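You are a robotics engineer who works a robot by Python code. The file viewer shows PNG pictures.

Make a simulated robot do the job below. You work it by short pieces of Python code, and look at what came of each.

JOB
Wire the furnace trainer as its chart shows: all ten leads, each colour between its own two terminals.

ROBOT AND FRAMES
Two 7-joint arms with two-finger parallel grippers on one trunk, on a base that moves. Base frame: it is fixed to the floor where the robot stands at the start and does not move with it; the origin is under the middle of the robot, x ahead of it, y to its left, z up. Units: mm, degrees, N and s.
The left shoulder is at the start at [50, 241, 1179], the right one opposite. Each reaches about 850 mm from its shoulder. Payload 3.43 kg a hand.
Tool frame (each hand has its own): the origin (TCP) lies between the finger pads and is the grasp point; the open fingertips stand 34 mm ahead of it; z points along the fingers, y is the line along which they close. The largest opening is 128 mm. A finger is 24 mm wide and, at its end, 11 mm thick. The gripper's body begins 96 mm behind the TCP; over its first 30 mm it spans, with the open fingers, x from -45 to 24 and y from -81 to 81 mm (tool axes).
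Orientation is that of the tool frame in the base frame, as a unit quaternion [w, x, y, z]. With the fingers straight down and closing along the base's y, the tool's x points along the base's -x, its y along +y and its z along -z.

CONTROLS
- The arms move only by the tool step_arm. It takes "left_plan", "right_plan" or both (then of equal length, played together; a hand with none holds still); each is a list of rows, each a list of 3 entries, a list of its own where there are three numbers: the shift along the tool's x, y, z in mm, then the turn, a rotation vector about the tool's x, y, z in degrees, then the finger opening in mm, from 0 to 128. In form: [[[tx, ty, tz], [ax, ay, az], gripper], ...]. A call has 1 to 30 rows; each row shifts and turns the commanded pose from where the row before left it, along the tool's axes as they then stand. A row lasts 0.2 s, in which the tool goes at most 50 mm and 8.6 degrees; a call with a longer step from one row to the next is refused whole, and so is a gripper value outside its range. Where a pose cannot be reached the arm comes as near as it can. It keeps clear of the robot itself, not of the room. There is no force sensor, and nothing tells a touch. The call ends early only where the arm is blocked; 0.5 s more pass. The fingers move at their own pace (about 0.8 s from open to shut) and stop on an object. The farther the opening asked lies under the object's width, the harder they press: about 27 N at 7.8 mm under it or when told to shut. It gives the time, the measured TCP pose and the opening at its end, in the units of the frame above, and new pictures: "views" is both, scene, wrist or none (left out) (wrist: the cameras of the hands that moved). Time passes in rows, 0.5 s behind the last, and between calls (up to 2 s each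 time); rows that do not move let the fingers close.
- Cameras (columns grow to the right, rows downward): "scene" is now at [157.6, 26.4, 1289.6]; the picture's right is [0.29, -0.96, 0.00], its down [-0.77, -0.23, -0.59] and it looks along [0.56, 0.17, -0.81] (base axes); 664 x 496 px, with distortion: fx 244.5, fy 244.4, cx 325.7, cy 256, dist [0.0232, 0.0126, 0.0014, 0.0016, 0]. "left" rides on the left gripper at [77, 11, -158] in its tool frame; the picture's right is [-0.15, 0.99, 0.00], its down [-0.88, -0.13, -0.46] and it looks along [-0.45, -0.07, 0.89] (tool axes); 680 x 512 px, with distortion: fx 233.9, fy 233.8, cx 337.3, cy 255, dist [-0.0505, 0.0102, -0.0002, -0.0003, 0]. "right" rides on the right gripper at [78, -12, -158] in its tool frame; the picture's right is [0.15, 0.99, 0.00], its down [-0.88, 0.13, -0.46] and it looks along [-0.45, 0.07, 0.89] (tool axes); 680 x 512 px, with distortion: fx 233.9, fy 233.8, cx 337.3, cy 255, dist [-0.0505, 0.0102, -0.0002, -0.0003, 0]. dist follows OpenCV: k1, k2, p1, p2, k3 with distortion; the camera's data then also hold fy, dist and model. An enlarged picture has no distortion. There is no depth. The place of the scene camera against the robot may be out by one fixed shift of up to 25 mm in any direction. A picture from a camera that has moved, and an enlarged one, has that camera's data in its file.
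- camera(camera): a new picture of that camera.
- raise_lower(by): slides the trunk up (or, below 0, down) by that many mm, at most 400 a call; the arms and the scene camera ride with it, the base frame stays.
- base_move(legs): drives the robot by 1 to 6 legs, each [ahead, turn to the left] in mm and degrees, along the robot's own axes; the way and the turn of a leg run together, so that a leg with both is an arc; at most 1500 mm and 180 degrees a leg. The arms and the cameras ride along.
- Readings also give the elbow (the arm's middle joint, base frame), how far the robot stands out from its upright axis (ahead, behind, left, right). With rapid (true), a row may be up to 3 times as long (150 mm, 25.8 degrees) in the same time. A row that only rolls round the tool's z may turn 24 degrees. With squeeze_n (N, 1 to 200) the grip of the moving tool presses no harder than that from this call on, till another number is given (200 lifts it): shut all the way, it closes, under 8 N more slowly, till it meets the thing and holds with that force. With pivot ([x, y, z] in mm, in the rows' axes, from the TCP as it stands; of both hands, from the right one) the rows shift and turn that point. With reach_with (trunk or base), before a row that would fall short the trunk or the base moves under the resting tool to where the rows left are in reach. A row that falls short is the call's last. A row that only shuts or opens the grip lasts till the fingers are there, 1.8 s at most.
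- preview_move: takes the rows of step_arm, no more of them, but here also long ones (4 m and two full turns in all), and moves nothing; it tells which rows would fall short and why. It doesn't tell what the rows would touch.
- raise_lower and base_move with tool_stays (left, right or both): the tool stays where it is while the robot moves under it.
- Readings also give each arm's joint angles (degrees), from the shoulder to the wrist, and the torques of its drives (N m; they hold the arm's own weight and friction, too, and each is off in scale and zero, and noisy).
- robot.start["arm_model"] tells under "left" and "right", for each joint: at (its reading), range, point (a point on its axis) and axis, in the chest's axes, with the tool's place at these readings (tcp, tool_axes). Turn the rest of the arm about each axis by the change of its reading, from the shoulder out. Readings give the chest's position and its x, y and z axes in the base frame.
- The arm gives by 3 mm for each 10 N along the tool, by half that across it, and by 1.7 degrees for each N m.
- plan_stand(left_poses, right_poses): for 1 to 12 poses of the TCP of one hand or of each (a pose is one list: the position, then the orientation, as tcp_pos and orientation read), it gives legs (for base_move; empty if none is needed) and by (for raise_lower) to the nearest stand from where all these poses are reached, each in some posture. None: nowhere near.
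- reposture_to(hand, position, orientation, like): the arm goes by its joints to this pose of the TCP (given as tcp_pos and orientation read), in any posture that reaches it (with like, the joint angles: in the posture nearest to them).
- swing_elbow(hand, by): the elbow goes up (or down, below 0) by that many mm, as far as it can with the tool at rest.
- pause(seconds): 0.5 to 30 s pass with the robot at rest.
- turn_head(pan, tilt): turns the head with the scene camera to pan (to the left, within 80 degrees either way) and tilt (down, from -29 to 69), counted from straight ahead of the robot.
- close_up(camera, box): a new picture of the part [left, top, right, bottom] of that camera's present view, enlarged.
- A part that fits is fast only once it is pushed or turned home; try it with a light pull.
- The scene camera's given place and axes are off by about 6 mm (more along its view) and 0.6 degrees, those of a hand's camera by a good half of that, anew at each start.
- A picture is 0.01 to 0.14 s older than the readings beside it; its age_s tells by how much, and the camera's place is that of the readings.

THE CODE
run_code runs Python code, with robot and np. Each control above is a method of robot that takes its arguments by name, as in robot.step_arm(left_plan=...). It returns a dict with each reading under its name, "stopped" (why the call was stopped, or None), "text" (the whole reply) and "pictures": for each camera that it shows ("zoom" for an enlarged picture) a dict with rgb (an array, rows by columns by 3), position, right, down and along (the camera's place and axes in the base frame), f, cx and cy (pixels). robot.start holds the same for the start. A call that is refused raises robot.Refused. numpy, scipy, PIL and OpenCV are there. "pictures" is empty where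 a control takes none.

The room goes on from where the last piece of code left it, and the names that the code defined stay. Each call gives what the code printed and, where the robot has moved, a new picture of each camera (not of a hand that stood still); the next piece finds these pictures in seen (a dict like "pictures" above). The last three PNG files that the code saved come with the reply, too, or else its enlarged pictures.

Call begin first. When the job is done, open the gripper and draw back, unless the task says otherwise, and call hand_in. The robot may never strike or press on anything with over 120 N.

Request:
begin()

```text
The code runs in /workdir/runs/start0.
t: 0.0
left_tcp_pos: [334.9, 162.9, 1074.1]
left_orientation: [0.0, -0.002, 1.0, 0.0]
left_grip_width: 128.2
left_joint angles: [114.5, 46.5, -90.0, 123.8, 114.1, -95.2, 78.5]
left_joint torques: [6.36, -2.01, 5.7, -2.06, 0.07, -0.06, 0.04]
left_elbow: [254.3, 454.4, 1271.4]
right_tcp_pos: [335.4, -161.4, 1089.4]
right_orientation: [0.0, 0.0, 1.0, -0.001]
right_grip_width: 128.0
right_joint angles: [92.3, 40.9, -61.5, 121.9, -71.5, 114.0, -94.5]
right_joint torques: [8.88, -0.65, 6.58, -1.17, -0.15, -0.07, -0.07]
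right_elbow: [296.0, -431.3, 1196.7]
trunk travel left (down, up): [-350.0, 51.0]
robot x, y, heading: [-0.4, 2.2, 0.3]
stands out: [381.0, 280.0, 511.0, 500.0]
chest position: [-0.7, 0.3, 1178.7]
chest axes: [[1.0, 0.0, 0.0], [0.0, 1.0, 0.0], [0.0, 0.0, 1.0]]
head pan, tilt: [16.7, 53.9]
at 0 s; pictures: scene, right, left
```

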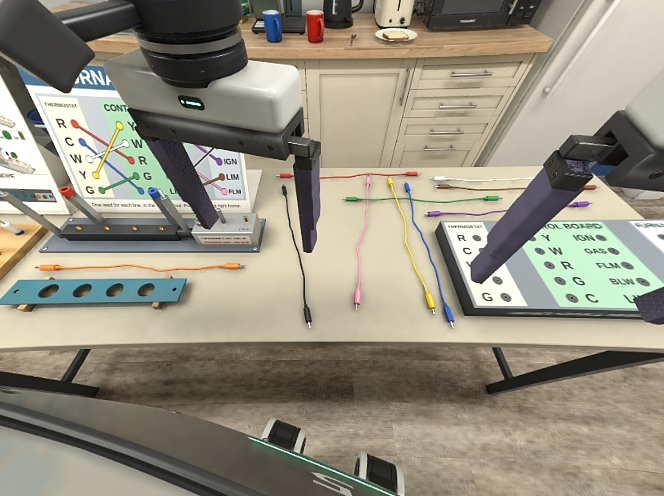

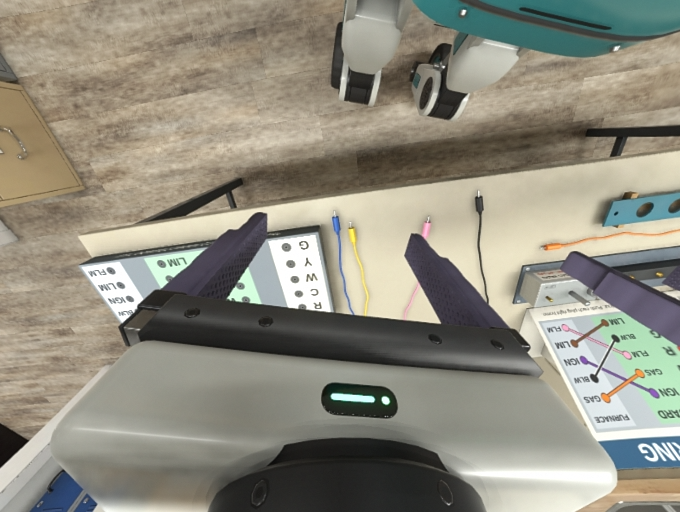

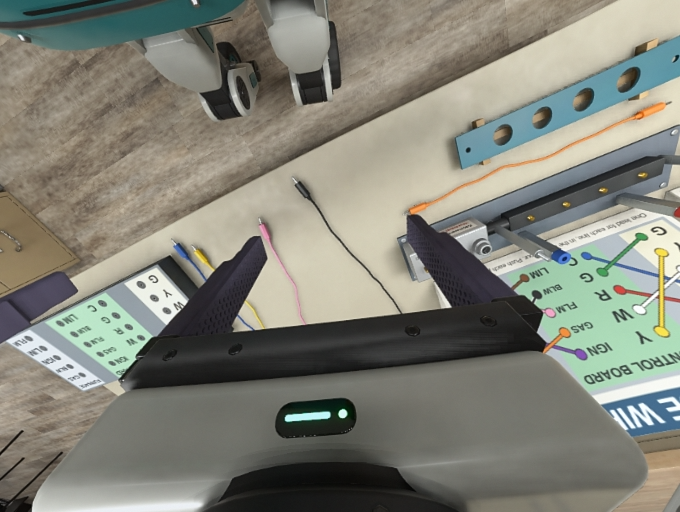

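```python
print(robot.start.keys())
for k,v in robot.start.items():
    if k not in('pictures','text'): print(k,v)
for c,p in robot.start['pictures'].items():
    print(c,{k:(v if k!='rgb' else v.shape) for k,v in p.items()})
r=robot.close_up(camera='scene',box=[0,60,270,262])
print({k:(v if k!='rgb' else v.shape) for k,v in r['pictures']['zoom'].items()})
r=robot.close_up(camera='scene',box=[420,160,664,342])
r=robot.close_up(camera='scene',box=[240,150,500,345])
```

```text
dict_keys(['stopped', 'text', 't', 'left_tcp_pos', 'left_orientation', 'left_grip_width', 'left_joint angles', 'left_joint torques', 'left_elbow', 'right_tcp_pos', 'right_orientation', 'right_grip_width', 'right_joint angles', 'right_joint torques', 'right_elbow', 'trunk travel left (down, up)', 'robot x, y, heading', 'stands out', 'chest position', 'chest axes', 'head pan, tilt', 'pictures', 'arm_model'])
stopped None
t 0.0
left_tcp_pos [334.9, 162.9, 1074.1]
left_orientation [0.0, -0.002, 1.0, 0.0]
left_grip_width 128.2
left_joint angles [114.5, 46.5, -90.0, 123.8, 114.1, -95.2, 78.5]
left_joint torques [6.36, -2.01, 5.7, -2.06, 0.07, -0.06, 0.04]
left_elbow [254.3, 454.4, 1271.4]
right_tcp_pos [335.4, -161.4, 1089.4]
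right_orientation [0.0, 0.0, 1.0, -0.001]
right_grip_width 128.0
right_joint angles [92.3, 40.9, -61.5, 121.9, -71.5, 114.0, -94.5]
right_joint torques [8.88, -0.65, 6.58, -1.17, -0.15, -0.07, -0.07]
right_elbow [296.0, -431.3, 1196.7]
trunk travel left (down, up) [-350.0, 51.0]
robot x, y, heading [-0.4, 2.2, 0.3]
stands out [381.0, 280.0, 511.0, 500.0]
chest position [-0.7, 0.3, 1178.7]
chest axes [[1.0, 0.0, 0.0], [0.0, 1.0, 0.0], [0.0, 0.0, 1.0]]
head pan, tilt [16.7, 53.9]
arm_model {'left': {'at': [114.54, 46.47, -89.97, 123.78, 114.05, -95.19, 78.51], 'range': [[-66.0, 170.0], [-23.0, 147.0], [-147.0, 147.0], [2.0, 144.0], [-164.0, 164.0], [-115.0, 115.0], [-172.0, 172.0]], 'point': [[50.0, 176.8, 0.0], [50.0, 241.2, 0.0], [108.3, 308.6, 26.6], [257.4, 452.1, 94.7], [294.3, 362.9, 111.6], [335.1, 163.9, 130.3], [335.1, 163.8, 75.3]], 'axis': [[0.0, -1.0, 0.0], [-0.4153, 0.0, 0.9097], [-0.6265, -0.725, -0.286], [0.4156, -0.0003, -0.9095], [-0.1997, 0.9756, -0.0916], [-0.9797, -0.2005, 0.0005], [0.0002, 0.0013, 1.0]], 'slides': [False, False, False, False, False, False, False], 'tcp': [335.0, 163.6, -105.7], 'tool_axes': [[-1.0, -0.0014, 0.0002], [-0.0014, 1.0, -0.0013], [-0.0002, -0.0013, -1.0]]}, 'right': {'at': [92.32, 40.89, -61.55, 121.93, -71.49, 114.04, -94.53], 'range': [[-66.0, 170.0], [-23.0, 147.0], [-147.0, 147.0], [2.0, 144.0], [-164.0, 164.0], [-115.0, 115.0], [-172.0, 172.0]], 'point': [[50.0, -176.7, 0.0], [50.0, -241.1, 0.0], [120.3, -302.0, 2.8], [295.3, -430.8, 19.5], [320.9, -347.5, 64.4], [335.6, -161.8, 147.6], [335.7, -161.7, 92.6]], 'axis': [[0.0, -1.0, 0.0], [0.0405, 0.0, -0.9992], [0.7554, -0.6545, 0.0306], [-0.3472, -0.3602, 0.8659], [0.0722, 0.9103, 0.4076], [-0.9969, 0.0791, -0.0001], [0.0001, 0.0003, -1.0]], 'slides': [False, False, False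, False, False, False, False], 'tcp': [335.7, -161.7, -88.4], 'tool_axes': [[-1.0, 0.0002, -0.0001], [0.0002, 1.0, 0.0003], [0.0001, 0.0003, -1.0]]}}
scene {'position': array([ 157.6,   26.4, 1289.6]), 'right': array([ 0.288 , -0.9576,  0.    ]), 'down': array([-0.7734, -0.2326, -0.5898]), 'along': array([ 0.5648,  0.1698, -0.8076]), 'f': 244.5, 'cx': 325.7, 'cy': 256.0, 'fy': 244.4, 'dist': array([0.0232, 0.0126, 0.0014, 0.0016, 0.    ]), 'model': 'radial', 'age_s': 0.124, 'rgb': (496, 664, 3)}
right {'position': array([ 258.8, -174. , 1248.4]), 'right': array([-0.1459,  0.9893,  0.0011]), 'down': array([0.8802, 0.1293, 0.4568]), 'along': array([ 0.4517,  0.0676, -0.8897]), 'f': 233.9, 'cx': 337.3, 'cy': 255.0, 'fy': 233.8, 'dist': array([-0.0505,  0.0102, -0.0002, -0.0003,  0.    ]), 'model': 'radial', 'age_s': 0.117, 'rgb': (512, 680, 3)}
left {'position': array([ 256.4,  175.5, 1230.1]), 'right': array([ 0.1457,  0.9893, -0.0026]), 'down': array([ 0.881 , -0.1285,  0.4553]), 'along': array([ 0.4501, -0.0686, -0.8903]), 'f': 233.9, 'cx': 337.3, 'cy': 255.0, 'fy': 233.8, 'dist': array([-0.0505,  0.0102, -0.0002, -0.0003,  0.    ]), 'model': 'radial', 'age_s': 0.125, 'rgb': (512, 680, 3)}
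{'position': array([ 157.6,   26.4, 1289.6]), 'right': array([ 0.288 , -0.9576,  0.    ]), 'down': array([-0.7734, -0.2326, -0.5898]), 'along': array([ 0.5648,  0.1698, -0.8076]), 'f': 612.5, 'cx': 785.0, 'cy': 482.9, 'age_s': 0.124, 'rgb': (498, 664, 3)}
at 0 s; pictures: 002_zoom.png, 003_zoom.png, 004_zoom.png
```

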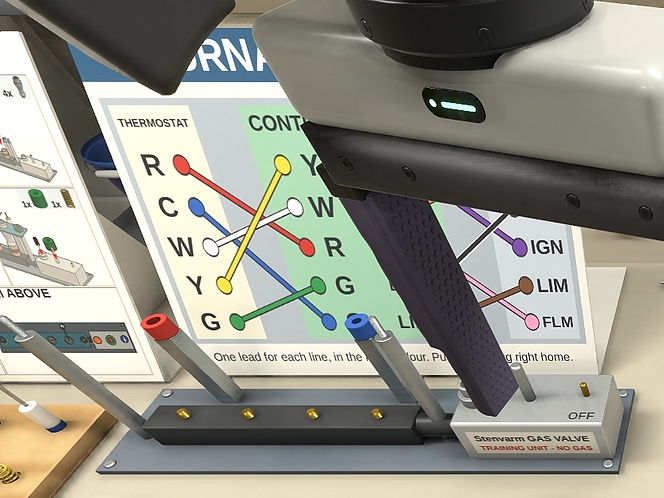

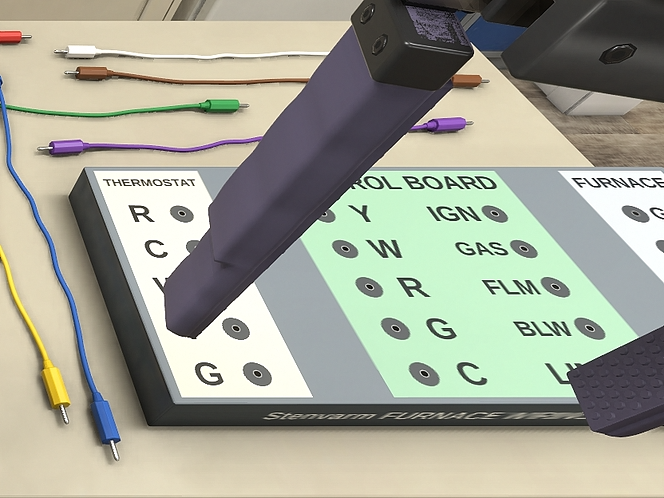

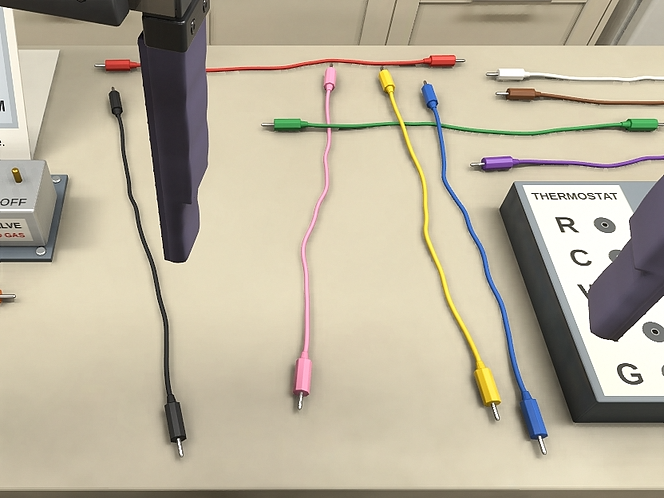

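```python
import cv2, time
from scipy.spatial.transform import Rotation as Rot
from PIL import Image
np.set_printoptions(precision=2,suppress=True,linewidth=160)
def q2R(q): return Rot.from_quat([q[1],q[2],q[3],q[0]]).as_matrix()
def R2q(R):
    q=Rot.from_matrix(R).as_quat(); return [q[3],q[0],q[1],q[2]]
def Kd(p):
    K=np.array([[p['f'],0,p['cx']],[0,p.get('fy',p['f']),p['cy']],[0,0,1.]])
    d=np.array(p['dist'],float) if 'dist' in p else np.zeros(5)
    return K,d
def camR(p):
    M=np.array([p['right'],p['down'],p['along']],float).T
    u,s,vt=np.linalg.svd(M); return u@vt
def ray(p,uv):
    K,d=Kd(p)
    n=cv2.undistortPointsIter(np.array([[uv]],float),K,d,None,None,(cv2.TERM_CRITERIA_COUNT|cv2.TERM_CRITERIA_EPS,50,1e-9))[0,0]
    v=camR(p)@np.array([n[0],n[1],1.]); return np.array(p['position'],float),v/np.linalg.norm(v)
def onz(p,uv,z):
    o,v=ray(p,uv); return o+v*(z-o[2])/v[2]
def proj(p,X):
    K,d=Kd(p); X=np.atleast_2d(np.array(X,float))
    Xc=(X-np.array(p['position']))@camR(p)
    return cv2.projectPoints(Xc,np.zeros(3),np.zeros(3),K,d)[0][:,0,:].squeeze()
def tri(obs):
    A=np.zeros((3,3));b=np.zeros(3);rs=[]
    for p,uv in obs:
        o,v=ray(p,uv);M=np.eye(3)-np.outer(v,v);A+=M;b+=M@o;rs.append((o,M))
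    X=np.linalg.solve(A,b)
    return X,[round(float(np.linalg.norm(M@(X-o))),1) for o,M in rs]
S=robot.start['pictures']
print('black',tri([(S['scene'],(307,314)),(S['right'],(479,204)),(S['left'],(302,189))]))
print('pink',tri([(S['scene'],(357,296)),(S['right'],(427,230)),(S['left'],(265,231))]))
print('blue',tri([(S['scene'],(449,313)),(S['right'],(336,224)),(S['left'],(179,249))]))
print('G',tri([(S['scene'],(505,297)),(S['right'],(287,247)),(S['left'],(153,280))]))
```

```text
black (array([329.14, 108.22, 828.86]), [9.7, 5.6, 5.2])
pink (array([393.05,  24.32, 832.53]), [8.1, 4.6, 4.4])
blue (array([ 404.43, -150.73,  838.08]), [7.9, 3.9, 5.7])
G (array([ 462.41, -240.47,  845.19]), [10.3, 1.8, 8.9])
at 0 s; pictures: none, as the robot has not moved
```

```python
ST={'last':robot.start}
def upd(r):
    if 'left_tcp_pos' in r: ST['last']=r
    return r
def pose(h):
    r=ST['last']; return np.array(r[h+'_tcp_pos'],float),q2R(r[h+'_orientation'])
GR={'left':128,'right':128}
def rows_between(p0,R0,p1,R1,g,step=40,astep=8,n=None):
    rv=Rot.from_matrix(R0.T@R1).as_rotvec()
    if n is None: n=max(1,int(np.ceil(max(np.linalg.norm(p1-p0)/step,np.degrees(np.linalg.norm(rv))/astep))))
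    rows=[];R=R0.copy();dR=Rot.from_rotvec(rv/n).as_matrix()
    for i in range(n):
        rows.append([[float(x) for x in R.T@(p1-p0)/n],[float(x) for x in np.degrees(rv/n)],float(g)]);R=R@dR
    return rows
def brief(r,h=None):
    for hh in ([h] if h else ['left','right']):
        print(hh,r[hh+'_tcp_pos'],r[hh+'_orientation'],'g',r[hh+'_grip_width'],'j',r[hh+'_joint angles'])
    if r.get('stopped'): print('STOPPED',r['stopped'])
def move(h,p=None,R=None,g=None,step=40,astep=8,views=None,quiet=False,**kw):
    p0,R0=pose(h)
    p=p0 if p is None else np.array(p,float); R=R0 if R is None else R
    if g is not None: GR[h]=g
    rows=rows_between(p0,R0,p,R,GR[h],step,astep)
    while rows:
        a={h+'_plan':rows[:30]}; rows=rows[30:]
        if views and not rows: a['views']=views
        r=upd(robot.step_arm(**a,**kw))
        if r['stopped']: break
    if not quiet or r['stopped']: brief(r,h)
    return r
def Rz(a): return Rot.from_euler('z',a,degrees=True).as_matrix()
def Ry(a): return Rot.from_euler('y',a,degrees=True).as_matrix()
def Rx(a): return Rot.from_euler('x',a,degrees=True).as_matrix()
RD=np.diag([-1.,1,-1])
r=move('left',[250,420,1150],RD)
r=move('right',[300,-450,1150],RD)
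print(r['text'])
```

```text
left [270.8, 364.2, 1132.5] [0.0, -0.001, 1.0, -0.001] g 128.2 j [167.5, 83.0, -129.1, 125.6, 120.5, -115.4, 46.6]
right [307.9, -408.1, 1140.9] [0.001, 0.0, 1.0, 0.002] g 128.0 j [169.2, 80.1, -135.2, 113.8, -65.2, 115.6, -145.6]
t: 4.4
left_tcp_pos: [270.5, 364.2, 1131.0]
left_orientation: [0.0, -0.002, 1.0, 0.0]
left_grip_width: 128.2
left_joint angles: [167.5, 82.5, -128.7, 125.3, 120.9, -115.6, 46.7]
left_joint torques: [2.67, -7.48, 5.14, -2.42, 0.02, -0.03, 0.05]
left_elbow: [71.2, 549.1, 1224.0]
right_tcp_pos: [307.9, -408.1, 1140.9]
right_orientation: [0.001, 0.0, 1.0, 0.002]
right_grip_width: 128.0
right_joint angles: [169.2, 80.1, -135.2, 113.8, -65.2, 115.6, -145.6]
right_joint torques: [4.86, -11.94, 6.88, -1.33, -0.11, -0.19, -0.04]
right_elbow: [76.5, -543.5, 1241.6]
right hand out of reach, approached as far as the arm can: row 7 (row 7: joint 1, 6 at its end (1 is at the shoulder); short by 7.0 mm and 0.0 degrees)
right joints allow a turn about the tool's z of: [310.0, -20.0]
trunk travel left (down, up): [-350.0, 51.0]
robot x, y, heading: [-0.4, 2.2, 0.3]
stands out: [355.0, 280.0, 612.0, 609.0]
chest position: [-0.0, 0.4, 1176.0]
chest axes: [[1.0, 0.0, -0.0001], [0.0, 1.0, 0.0], [0.0001, 0.0, 1.0]]
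head pan, tilt: [16.7, 53.9]
at 4 s; pictures: scene, right, left
```

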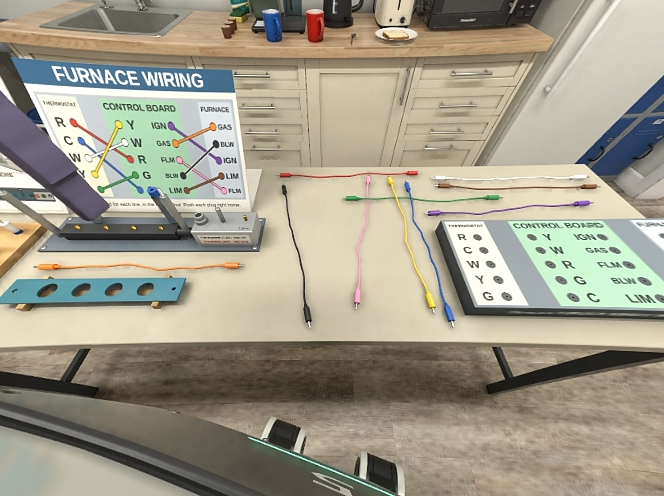

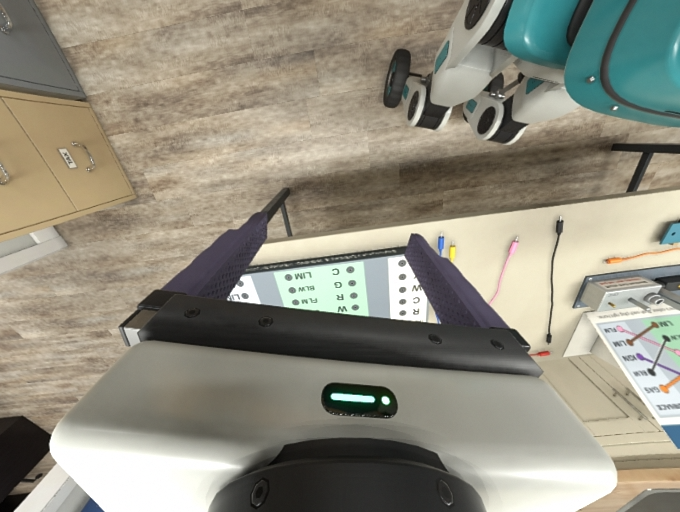

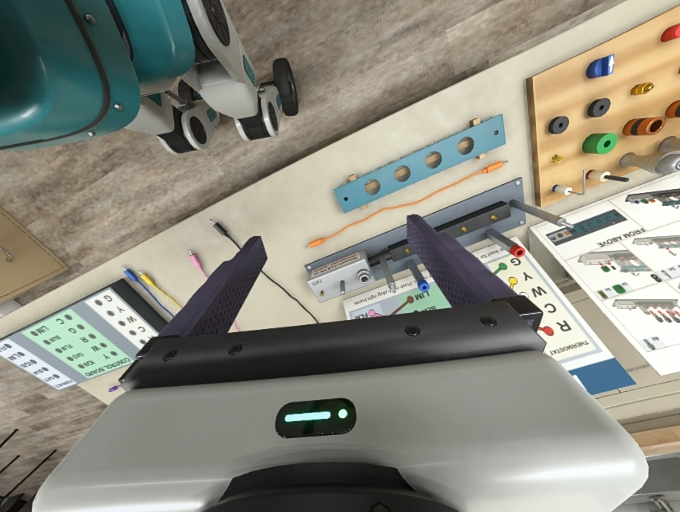

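```python
S1=dict(seen)
r=robot.close_up(camera='scene',box=[10,50,270,245]); Image.fromarray(r['pictures']['zoom']['rgb']).save('a.png')
r=upd(robot.turn_head(pan=-20,tilt=50)); S2=r['pictures']['scene']
r=robot.close_up(camera='scene',box=[230,150,530,375]); Z2=r['pictures']['zoom']; Image.fromarray(Z2['rgb']).save('b.png')
Image.fromarray(S2['rgb']).save('c.png')
```

```text
at 6 s; pictures: scene, a.png, b.png, c.png
```

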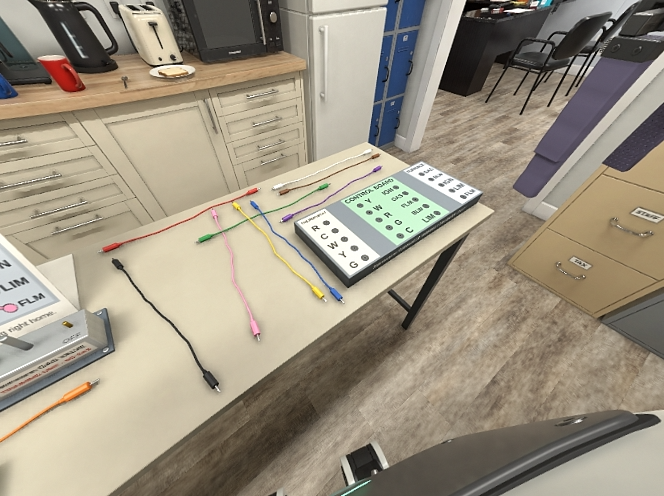

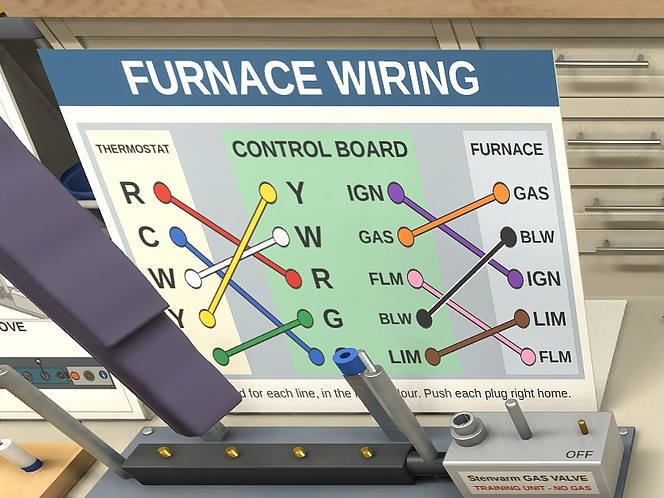

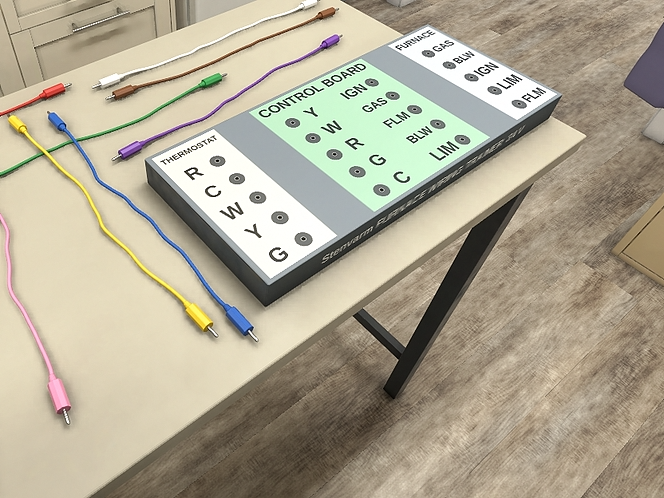

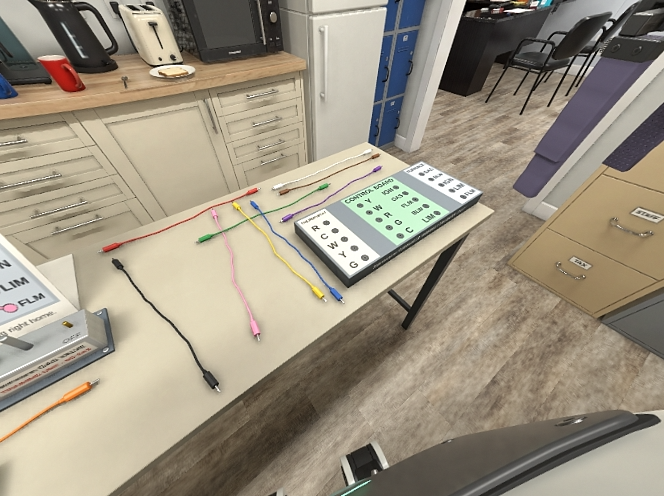

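```python
s=S1['scene']
print('black',tri([(S['right'],(479,204)),(S['left'],(302,189)),(S1['right'],(559,226)),(S1['left'],(220,229))]))
print('blue',tri([(S['right'],(336,224)),(S['left'],(179,249)),(S1['right'],(441,243)),(S1['left'],(130,274))]))
print('G',tri([(S['right'],(287,247)),(S['left'],(153,280)),(S1['right'],(402,263)),(S1['left'],(116,299))]))
zt=825
e1=onz(s,(100,345),zt);e2=onz(s,(600,348),zt);print(e1,e2,np.degrees(np.arctan2(*(e2-e1)[[0,1]]*[1,-1])))
th=np.degrees(np.arctan2(*(e2-e1)[[0,1]]*[1,-1]))
def tf(X): return (Rz(-th)@X).round(0)
for n,uv in dict(edge=(300,345),back=(400,167),or1=(46,267),or2=(233,266),bk1=(307,314),bk2=(284,190),red1=(286,175),red2=(412,173),pk1=(357,296),pk2=(368,182),ye1=(430,300),ye2=(392,182),bl1=(449,313),bl2=(407,187),gr1=(352,199),gr2=(493,197),wh1=(440,178),wh2=(579,178),br1=(444,186),br2=(589,186),pu1=(433,213),pu2=(583,203),valve=(264,220),chart=(262,170)).items():
    print(n,tf(onz(s,uv,zt+4)))
for n,uv in dict(TR=(217,161),TG=(303,239),CY=(292,122),CC=(381,189),CI=(372,82),CL=(461,139),FG=(428,53),FF=(518,103),c1=(145,160),c2=(269,284),c3=(560,95),c4=(428,26)).items():
    print(n,tf(onz(Z2,uv,850)))
print('corner',tf(onz(Z2,(586,136),zt)),'leg',tf(onz(Z2,(390,395),0)))
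r=upd(robot.turn_head(pan=-70,tilt=45)); Image.fromarray(r['pictures']['scene']['rgb']).save('a.png');P1=r['pictures']['scene']
r=upd(robot.turn_head(pan=70,tilt=45)); Image.fromarray(r['pictures']['scene']['rgb']).save('b.png');P2=r['pictures']['scene']
r=upd(robot.turn_head(pan=0,tilt=65))
```

```text
black (array([328.95, 102.3 , 823.55]), [2.4, 1.6, 2.7, 2.1])
blue (array([ 404.95, -157.2 ,  829.33]), [3.5, 3.4, 2.3, 0.6])
G (array([ 464.15, -238.39,  834.92]), [4.2, 6.4, 3.2, 6.7])
[173.17 457.38 825.  ] [ 428.23 -396.35  825.  ] 16.63337975667434
edge [292.  27. 829.]
back [ 839. -251.  829.]
or1 [464. 585. 829.]
or2 [465. 189. 829.]
bk1 [351.  17. 829.]
bk2 [729. 102. 829.]
red1 [799. 103. 829.]
red2 [ 808. -282.  829.]
pk1 [391. -84. 829.]
pk2 [ 765. -144.  829.]
ye1 [ 383. -232.  829.]
ye2 [ 765. -215.  829.]
bl1 [ 355. -262.  829.]
bl2 [ 742. -255.  829.]
gr1 [690. -92. 829.]
gr2 [ 696. -480.  829.]
wh1 [ 783. -360.  829.]
wh2 [ 773. -745.  829.]
br1 [ 746. -362.  829.]
br2 [ 737. -749.  829.]
pu1 [ 635. -302.  829.]
pu2 [ 668. -694.  829.]
valve [609. 141. 829.]
chart [824. 180. 829.]
TR [ 535. -370.  850.]
TG [ 384. -370.  850.]
CY [ 537. -492.  850.]
CC [ 385. -492.  850.]
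CI [ 536. -639.  850.]
CL [ 386. -638.  850.]
FG [ 537. -760.  850.]
FF [ 387. -760.  850.]
c1 [ 588. -302.  850.]
c2 [ 361. -304.  850.]
c3 [ 363. -821.  850.]
c4 [ 587. -821.  850.]
corner [ 305. -807.  825.] leg [ 341. -763.    0.]
at 12 s; pictures: scene, a.png, b.png
```

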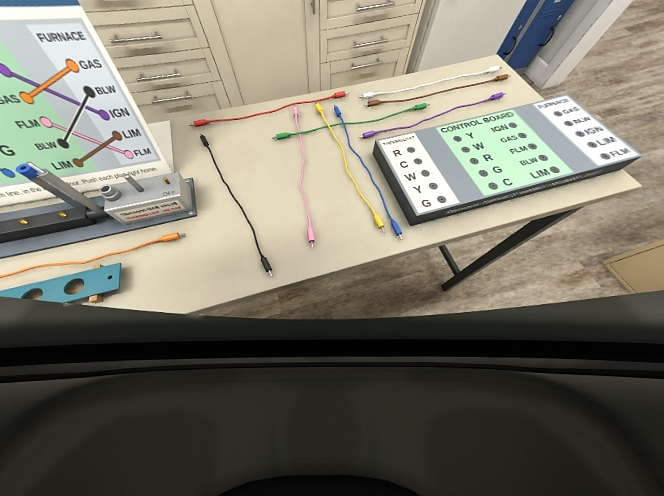

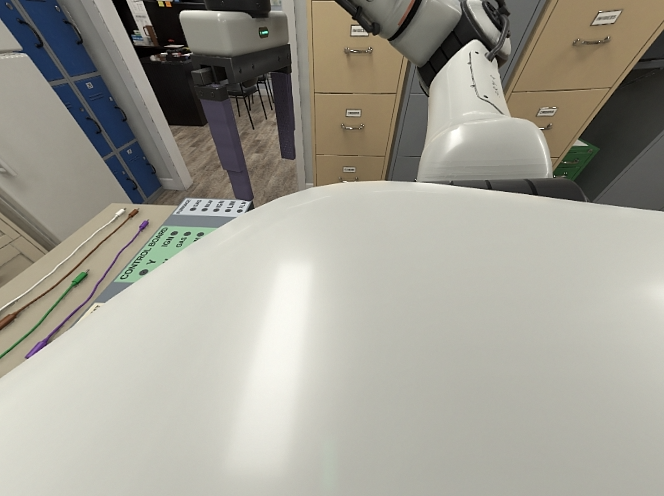

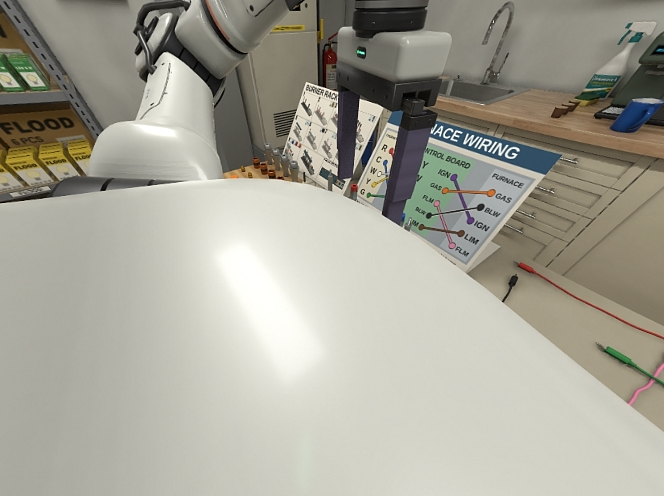

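```python
AM=robot.start['arm_model']
def fk(h,q,full=False):
    m=AM[h];R=np.eye(3);t=np.zeros(3);pts=[];axs=[]
    for i in range(7):
        a=np.array(m['axis'][i]);a/=np.linalg.norm(a);p=np.array(m['point'][i])
        pts.append(R@p+t);axs.append(R@a)
        Ri=Rot.from_rotvec(a*np.radians(q[i]-m['at'][i])).as_matrix()
        t=R@(p-Ri@p)+t;R=R@Ri
    T=np.array(m['tool_axes']).T
    if full: return R@np.array(m['tcp'])+t,R@T,np.array(pts),np.array(axs)
    return R@np.array(m['tcp'])+t,R@T
r=ST['last']
for h in('left','right'):
    p,R=fk(h,r[h+'_joint angles']);C=np.array(r['chest axes']).T
    print(C@p+r['chest position'],r[h+'_tcp_pos'],np.degrees(Rot.from_matrix((C@R).T@pose(h)[1]).as_rotvec()))
r=upd(robot.turn_head(pan=10,tilt=52)); s=r['pictures']['scene']
def zoomat(cam,p,X,w=112,name=None):
    u,v=proj(p,X);H,W=p['rgb'].shape[:2];h=w*H/W
    l=min(max(u-w/2,0),W-w);t=min(max(v-h/2,0),H-h)
    z=robot.close_up(camera=cam,box=[int(l),int(t),int(l+w),int(t+h)])['pictures']['zoom']
    if name: Image.fromarray(z['rgb']).save(name)
    return z
TH=16.63
def T2B(X): return Rz(TH)@np.array(X,float)
z=zoomat('scene',s,T2B([365,-30,828]),100,'a.png');print(z['f'])
z=zoomat('scene',s,T2B([720,-190,828]),110,'b.png')
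z=zoomat('scene',s,T2B([380,-310,835]),100,'c.png')
```

```text
[ 269.41  365.17 1130.9 ] [270.4, 364.2, 1130.8] [ 0.01  0.05 -0.19]
[ 307.19 -407.02 1140.83] [307.9, -407.6, 1141.0] [ 0.07  0.01 -0.08]
1624.8
at 13 s; pictures: scene, a.png, b.png, c.png
```

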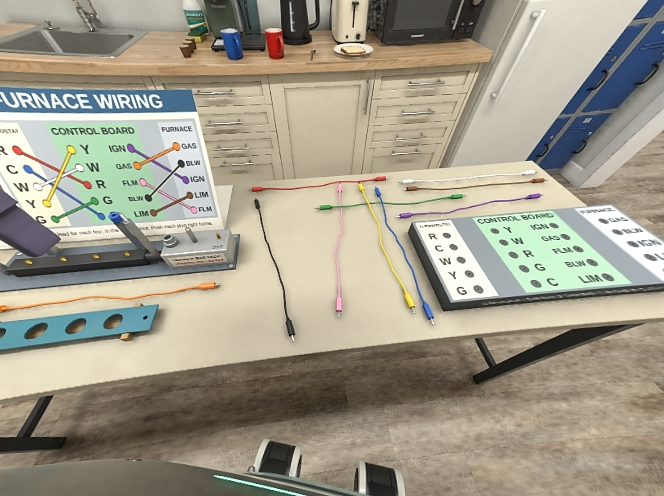

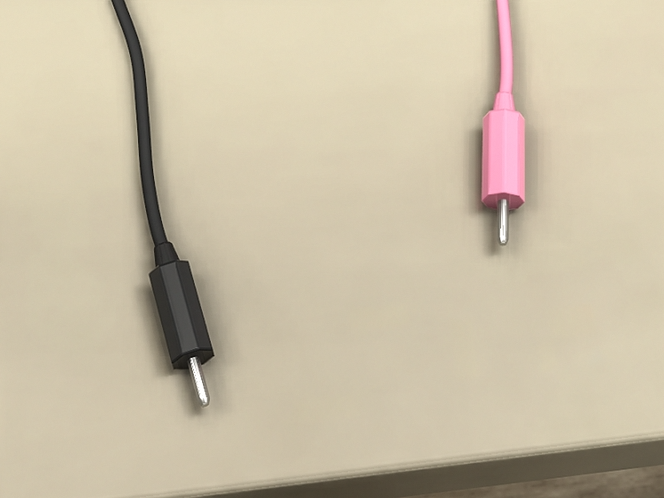

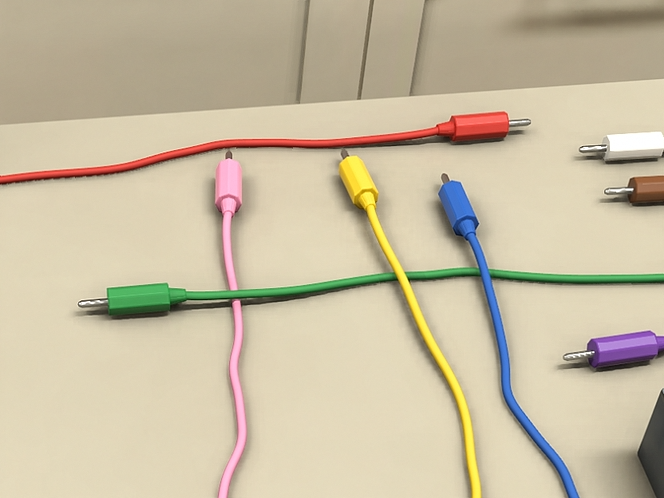

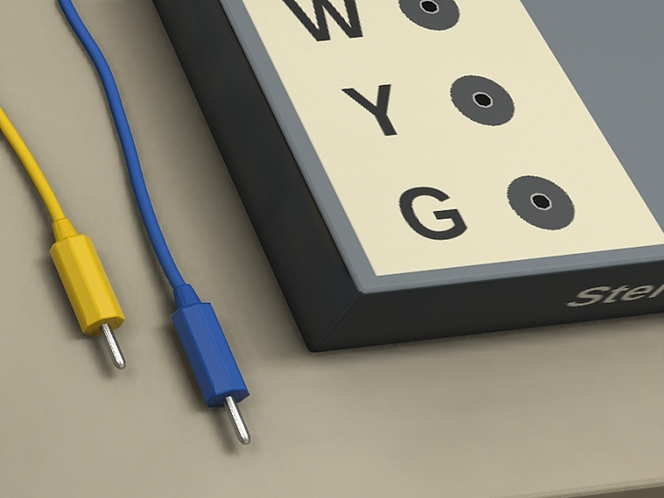

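```python
from scipy.optimize import least_squares
def rodr(a,t):
    K=np.array([[0,-a[2],a[1]],[a[2],0,-a[0]],[-a[1],a[0],0]]);return np.eye(3)+np.sin(t)*K+(1-np.cos(t))*K@K
MM={h:dict(a=np.array(AM[h]['axis'])/np.linalg.norm(AM[h]['axis'],axis=1)[:,None],p=np.array(AM[h]['point']),at=np.array(AM[h]['at']),rng=np.array(AM[h]['range']),tcp=np.array(AM[h]['tcp']),T=Rot.from_matrix(np.array(AM[h]['tool_axes']).T).as_matrix()) for h in AM}
def fk(h,q,full=False):
    m=MM[h];R=np.eye(3);t=np.zeros(3);pts=np.zeros((7,3));axs=np.zeros((7,3));d=np.radians(np.array(q)-m['at'])
    for i in range(7):
        a=m['a'][i];p=m['p'][i];pts[i]=R@p+t;axs[i]=R@a
        Ri=rodr(a,d[i]);t=R@(p-Ri@p)+t;R=R@Ri
    if full: return R@m['tcp']+t,R@m['T'],pts,axs
    return R@m['tcp']+t,R@m['T']
def margin(h,q):
    g=MM[h]['rng'];return float(np.min(np.minimum(q-g[:,0],g[:,1]-q)))
def ik(h,p,R,q0,it=60,center=0.3):
    g=MM[h]['rng'];q=np.array(q0,float);mid=g.mean(1);hw=(g[:,1]-g[:,0])/2
    for k in range(it):
        pp,RR,pts,axs=fk(h,q,True)
        e=np.r_[(p-pp)/300,cv2.Rodrigues(R@RR.T)[0].ravel()]
        J=np.vstack([np.cross(axs,pp-pts).T/300,axs.T])
        Ji=J.T@np.linalg.inv(J@J.T+1e-4*np.eye(6))
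        dq=Ji@e
        if k<it-10:
            mg=np.minimum(q-g[:,0],g[:,1]-q);gr=-np.sign(q-mid)*np.exp(-mg/20)
            dq+=(np.eye(7)-Ji@J)@gr*center
        n=np.abs(dq).max()
        if n>0.35: dq*=0.35/n
        q=np.clip(q+np.degrees(dq),g[:,0],g[:,1])
    pp,RR=fk(h,q);err=np.linalg.norm(p-pp)+3*np.degrees(np.linalg.norm(cv2.Rodrigues(R@RR.T)[0]))
    return q,err
rng_=np.random.default_rng(0)
def ikbest(h,p,R,n=6,allsol=False):
    g=MM[h]['rng'];out=[]
    for i in range(n):
        q0=np.array([60,40,-60,90,0,0,0.])+rng_.uniform(-1,1,7)*[50,30,70,30,130,80,130]
        q,e=ik(h,p,R,q0)
        if e<1: out.append((margin(h,q),q))
    out.sort(key=lambda a:-a[0])
    return out if allsol else (out[0] if out else (-1,None))
def chest():
    r=ST['last'];return np.array(r['chest position']),np.array(r['chest axes']).T
def inchest(p,R):
    c,C=chest();return C.T@(np.array(p)-c),C.T@R
def frame(z,x):
    z=np.array(z,float);z/=np.linalg.norm(z);x=np.array(x,float);x=x-z*(x@z);x/=np.linalg.norm(x);return np.array([x,np.cross(z,x),z]).T
def dirv(a): return np.array([np.cos(np.radians(a)),np.sin(np.radians(a)),0])
UP=np.array([0,0,1.])
def tilted(az,tilt,camup=True):
    # fingers point down, leaning toward azimuth az; camup: camera on the upper side
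    z=dirv(az)*np.sin(np.radians(tilt))-UP*np.cos(np.radians(tilt))
    x=dirv(az)*np.cos(np.radians(tilt))+UP*np.sin(np.radians(tilt))
    return frame(z,x if camup else -x)
t0=time.time()
for zc in (1180,1080):
  for h,ys in(('left',(200,60,-80)),('right',(-200,-60,80))):
    for az in(0,90,180,-90):
        line=[]
        for y in ys:
            for x in (330,480):
                m=[]
                for cu in(True,False):
                    R=tilted(az,45,cu);p=np.array([x,y,875-zc])-R[:,2]*25
                    m.append(int(ikbest(h,p,R,3)[0]))
                line.append(m)
        print(zc,h,az,line)
print(time.time()-t0)
```

```text
1180 left 0 [[-1, -1], [10, 10], [2, 2], [21, 15], [3, 5], [17, 18]]
1180 left 90 [[16, 17], [12, 12], [7, 6], [3, -1], [-1, -1], [-1, -1]]
1180 left 180 [[14, 16], [-1, -1], [18, 19], [-1, -1], [11, 10], [-1, -1]]
1180 left -90 [[23, 23], [51, 45], [16, 16], [50, -1], [22, 22], [48, 48]]
1180 right 0 [[-1, -1], [10, 10], [2, 2], [21, 17], [3, 5], [20, 20]]
1180 right 90 [[23, 23], [54, 53], [16, 16], [48, 50], [22, 22], [43, 38]]
1180 right 180 [[13, 12], [-1, -1], [17, 19], [-1, -1], [11, 11], [-1, -1]]
1180 right -90 [[16, 1], [11, -1], [7, 6], [-1, 3], [-1, -1], [-1, -1]]
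1080 left 0 [[-1, -1], [4, 4], [-1, -1], [16, 16], [4, -1], [19, 19]]
1080 left 90 [[0, 16], [9, 11], [8, 7], [1, 2], [-1, -1], [-1, -1]]
1080 left 180 [[9, 10], [-1, -1], [13, 14], [-1, -1], [10, 11], [-1, -1]]
1080 left -90 [[18, 18], [43, 41], [11, 11], [46, 46], [17, 17], [50, 49]]
1080 right 0 [[-1, -1], [4, 4], [-1, -1], [16, 16], [4, 4], [18, 19]]
1080 right 90 [[18, 18], [44, 44], [11, 11], [45, 42], [17, 17], [50, 48]]
1080 right 180 [[7, 10], [-1, -1], [10, 14], [-1, -1], [10, 11], [-1, -1]]
1080 right -90 [[15, 16], [12, 11], [8, 7], [1, 2], [-1, -1], [-1, -1]]
17.565014600753784
at 13 s; pictures: none, as the robot has not moved
```

```python
def B2T(X): return Rz(-TH)@np.array(X,float)
print('blue cap',[ (B2T(a[0]),a[1]) for a in [tri([(S1['left'],(424,286)),(S['left'],(562,257)),(S1['scene'],(153,191))])]])
def preview(h,p,R):
    p0,R0=pose(h);rows=rows_between(p0,R0,np.array(p,float),R,GR[h],40,8)
    print(robot.preview_move(**{h+'_plan':rows[:30]})['text'])
Rg=tilted(TH-90,45,True);pg=T2B([440,260,1060])
print(ikbest('left',*inchest(pg,Rg),allsol=True))
preview('left',pg,Rg)
```

```text
blue cap [(array([580.73, 343.  , 936.42]), [2.5, 10.6, 8.7])]
[(35.42430803871119, array([ 41.91, 109.57, -45.  , 108.58, -32.46,  71.09, -79.04])), (35.424264606196516, array([ 51.67, 106.82, -51.21, 108.58, -36.47,  73.48, -75.39])), (35.42378555325696, array([ 60.18, 105.13, -57.22, 108.58, -39.17,  75.3 , -72.95])), (0.5077076816060924, array([  -8.1 ,  146.49,  -39.44,  108.59, -158.18,  -66.4 ,   50.48]))]
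every row is in reach
at 13 s; pictures: scene
```

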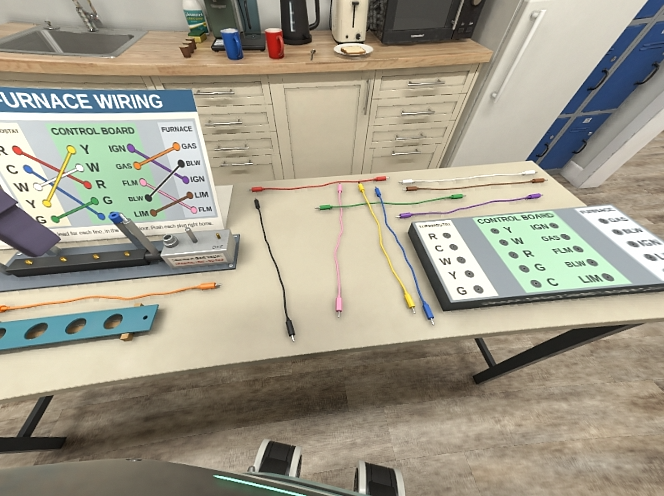

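```python
pg=T2B([420,200,1080])
sol=ikbest('left',*inchest(pg,Rg),allsol=True);print(sol[0])
r=upd(robot.reposture_to(hand='left',position=pg.tolist(),orientation=R2q(Rg),like=[float(x) for x in sol[0][1]]));print(r['text'])
```

```text
(25.31144158280418, array([-16.13,  73.97,  41.8 , 118.69, -57.86,  88.5 , -44.53]))
t: 20.8
left_tcp_pos: [344.2, 312.2, 1081.0]
left_orientation: [0.23, 0.742, -0.551, 0.306]
left_grip_width: 128.2
left_joint angles: [-15.8, 73.5, 41.5, 118.8, -58.2, 88.8, -44.3]
left_joint torques: [2.79, 5.88, 5.91, 1.4, 0.69, -0.55, 0.08]
left_elbow: [42.5, 545.0, 1099.6]
right_tcp_pos: [308.1, -407.2, 1140.9]
right_orientation: [0.0, 0.0, 1.0, 0.0]
right_grip_width: 128.0
right_joint angles: [170.4, 79.8, -136.9, 114.0, -65.2, 115.1, -145.6]
right_joint torques: [5.22, -10.78, 6.42, -1.26, -0.21, -0.1, -0.05]
right_elbow: [77.2, -543.1, 1243.4]
trunk travel left (down, up): [-350.0, 51.0]
robot x, y, heading: [-0.4, 2.2, 0.3]
stands out: [426.0, 280.0, 605.0, 609.0]
chest position: [-0.9, -0.5, 1177.7]
chest axes: [[1.0, 0.0, 0.0], [0.0, 1.0, 0.0], [0.0, 0.0, 1.0]]
head pan, tilt: [10.0, 51.9]
at 21 s; pictures: scene, left
```

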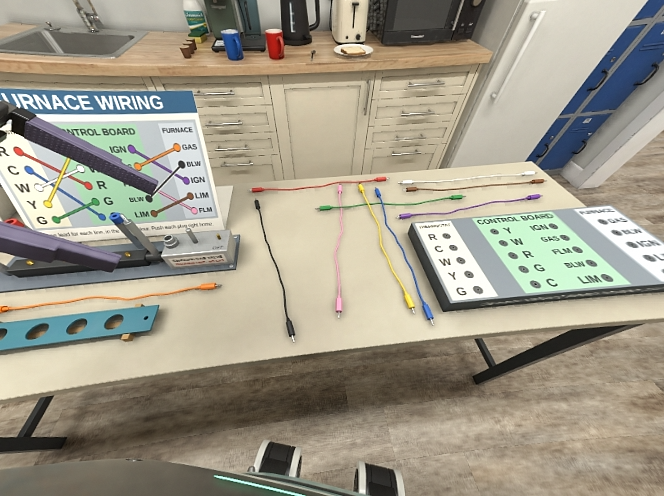

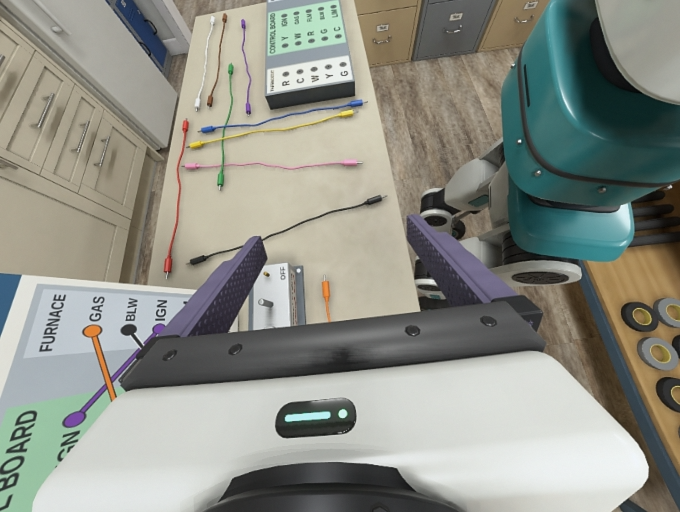

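```python
def snap(cam):
    r=upd(robot.camera(camera=cam));return r['pictures'][cam]
LA=seen['left']
z1=zoomat('left',LA,T2B([465,189,830]),112,'a.png')
r=move('left',T2B([450,190,980]),Rg,g=36,views='wrist');LB=r['pictures']['left']
z2=zoomat('left',LB,T2B([465,189,830]),112,'b.png')
s=snap('scene');z3=zoomat('scene',s,T2B([465,189,830]),112,'c.png')
```

```text
left [378.8, 311.8, 976.5] [0.227, 0.741, -0.553, 0.306] g 35.8 j [-18.3, 73.4, 23.0, 114.3, -65.5, 74.5, -58.1]
at 22 s; pictures: scene, left, a.png, b.png, c.png
```

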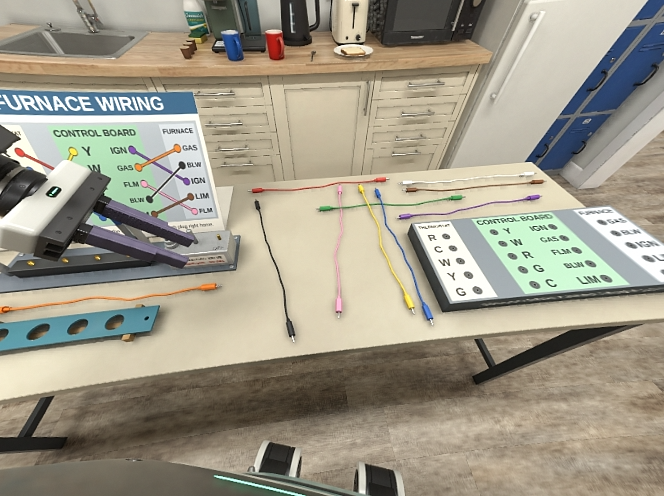

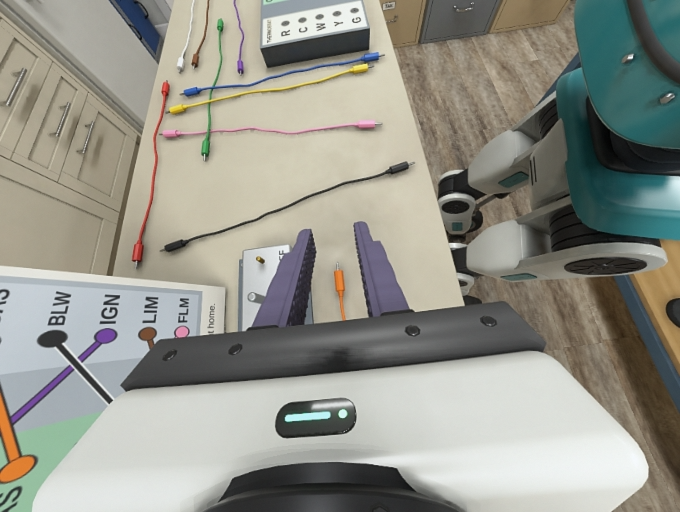

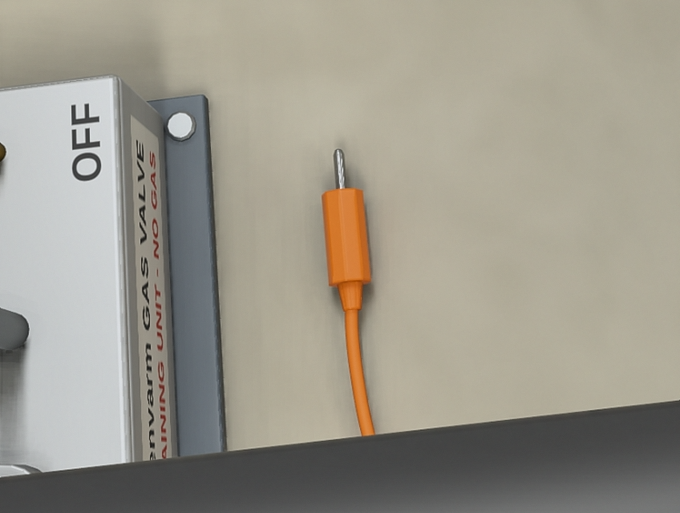

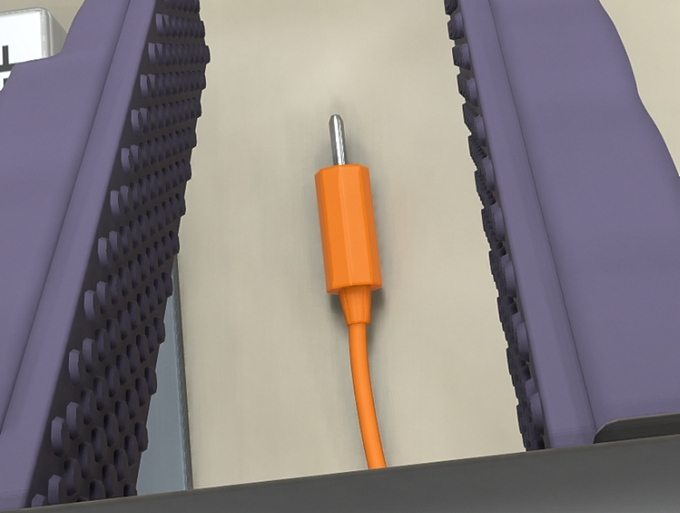

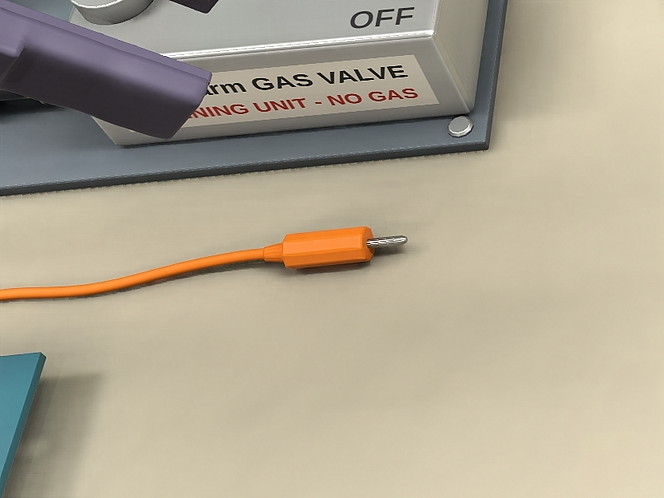

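```python
for a in ([(z1,(338,149)),(z2,(336,114)),(z3,(408,240))],[(z1,(338,149)),(z2,(336,114))],[(z1,(181,126)),(z3,(460,125))]):
    X,e=tri(a);print(B2T(X),e)
print(ST['last']['text'])
CAL={'left':[],'right':[]}
CAL['left']+=[LA,LB]
for p,az,tl,roll in [([450,60,1000],-90,45,0),([450,20,980],-60,40,0),([480,0,980],-30,30,30),([480,-30,960],-90,30,60),([480,-30,980],-100,50,-30),([450,0,1000],-110,35,-60),([450,40,1000],-90,45,0)]:
    R=tilted(TH+az,tl,True)@Rz(roll)
    r=move('left',T2B(p),R,g=128);robot.pause(seconds=0.5);CAL['left'].append(snap('left'));print(T2B(p)-pose('left')[0],ST['last']['chest position'])
```

```text
[462.54 157.87 837.6 ] [0.9, 0.6, 1.4]
[463.94 155.15 829.25] [0.2, 0.2]
[509.58 144.75 840.64] [0.1, 0.1]
t: 22.0
left_tcp_pos: [378.8, 311.8, 976.5]
left_orientation: [0.227, 0.741, -0.553, 0.306]
left_grip_width: 35.8
left_joint angles: [-18.3, 73.4, 23.0, 114.3, -65.5, 74.5, -58.1]
left_joint torques: [2.86, 5.75, 7.16, 3.0, 0.79, -0.47, 0.08]
left_elbow: [40.8, 541.7, 1095.4]
right_tcp_pos: [307.9, -407.2, 1140.6]
right_orientation: [0.0, 0.0, 1.0, 0.0]
right_grip_width: 128.0
right_joint angles: [170.3, 80.1, -137.0, 114.3, -65.4, 115.0, -145.6]
right_joint torques: [5.23, -11.81, 6.62, -1.57, -0.13, -0.04, -0.09]
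right_elbow: [77.2, -543.1, 1243.4]
left joints allow a turn about the tool's z of: [120.0, -230.0]
trunk travel left (down, up): [-350.0, 51.0]
robot x, y, heading: [-0.4, 2.2, 0.3]
stands out: [426.0, 280.0, 605.0, 610.0]
chest position: [0.0, -0.5, 1180.2]
chest axes: [[1.0, 0.0, 0.0002], [0.0, 1.0, 0.0001], [-0.0002, -0.0001, 1.0]]
head pan, tilt: [10.0, 51.9]
left [412.7, 186.5, 999.9] [0.229, 0.74, -0.554, 0.305] g 128.0 j [-34.5, 115.6, 23.1, 121.3, -37.0, 34.6, -59.7]
[ 1.31 -0.22  0.1 ] [1.1, 1.6, 1173.2]
left [424.9, 147.2, 982.7] [0.126, 0.873, -0.344, 0.321] g 128.0 j [-42.4, 125.9, 33.0, 136.3, -115.5, 27.8, 49.0]
[ 0.55  0.75 -2.7 ] [0.6, 0.4, 1173.7]
left [461.0, 136.9, 980.2] [-0.037, 0.898, -0.357, 0.254] g 128.0 j [-47.8, 145.2, 45.6, 127.4, -105.5, 47.8, 51.8]
[-1.08  0.47 -0.2 ] [0.4, -1.1, 1172.7]
left [468.5, 108.4, 960.8] [-0.031, -0.38, 0.887, -0.26] g 128.0 j [-62.1, 136.2, 52.4, 109.4, -62.2, 39.3, -85.9]
[ 0.01  0.23 -0.8 ] [0.3, 0.2, 1174.8]
left [469.9, 107.8, 979.5] [0.352, 0.811, -0.407, 0.23] g 128.0 j [-60.8, 131.2, 43.5, 105.2, -19.4, 34.1, -48.5]
[-1.39  0.83  0.5 ] [0.7, -0.7, 1171.8]
left [429.6, 131.4, 1001.7] [0.291, 0.914, -0.274, 0.072] g 128.0 j [-44.0, 140.7, 30.7, 108.9, -20.4, 41.9, -17.6]
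[ 1.58 -2.61 -1.7 ] [-0.7, 0.1, 1180.3]
left [418.2, 166.0, 998.0] [0.23, 0.739, -0.553, 0.308] g 128.0 j [-42.9, 116.9, 31.0, 121.4, -41.7, 31.6, -54.6]
[1.53 1.11 2.  ] [-0.7, -0.1, 1180.4]
at 38 s; pictures: scene, left
```

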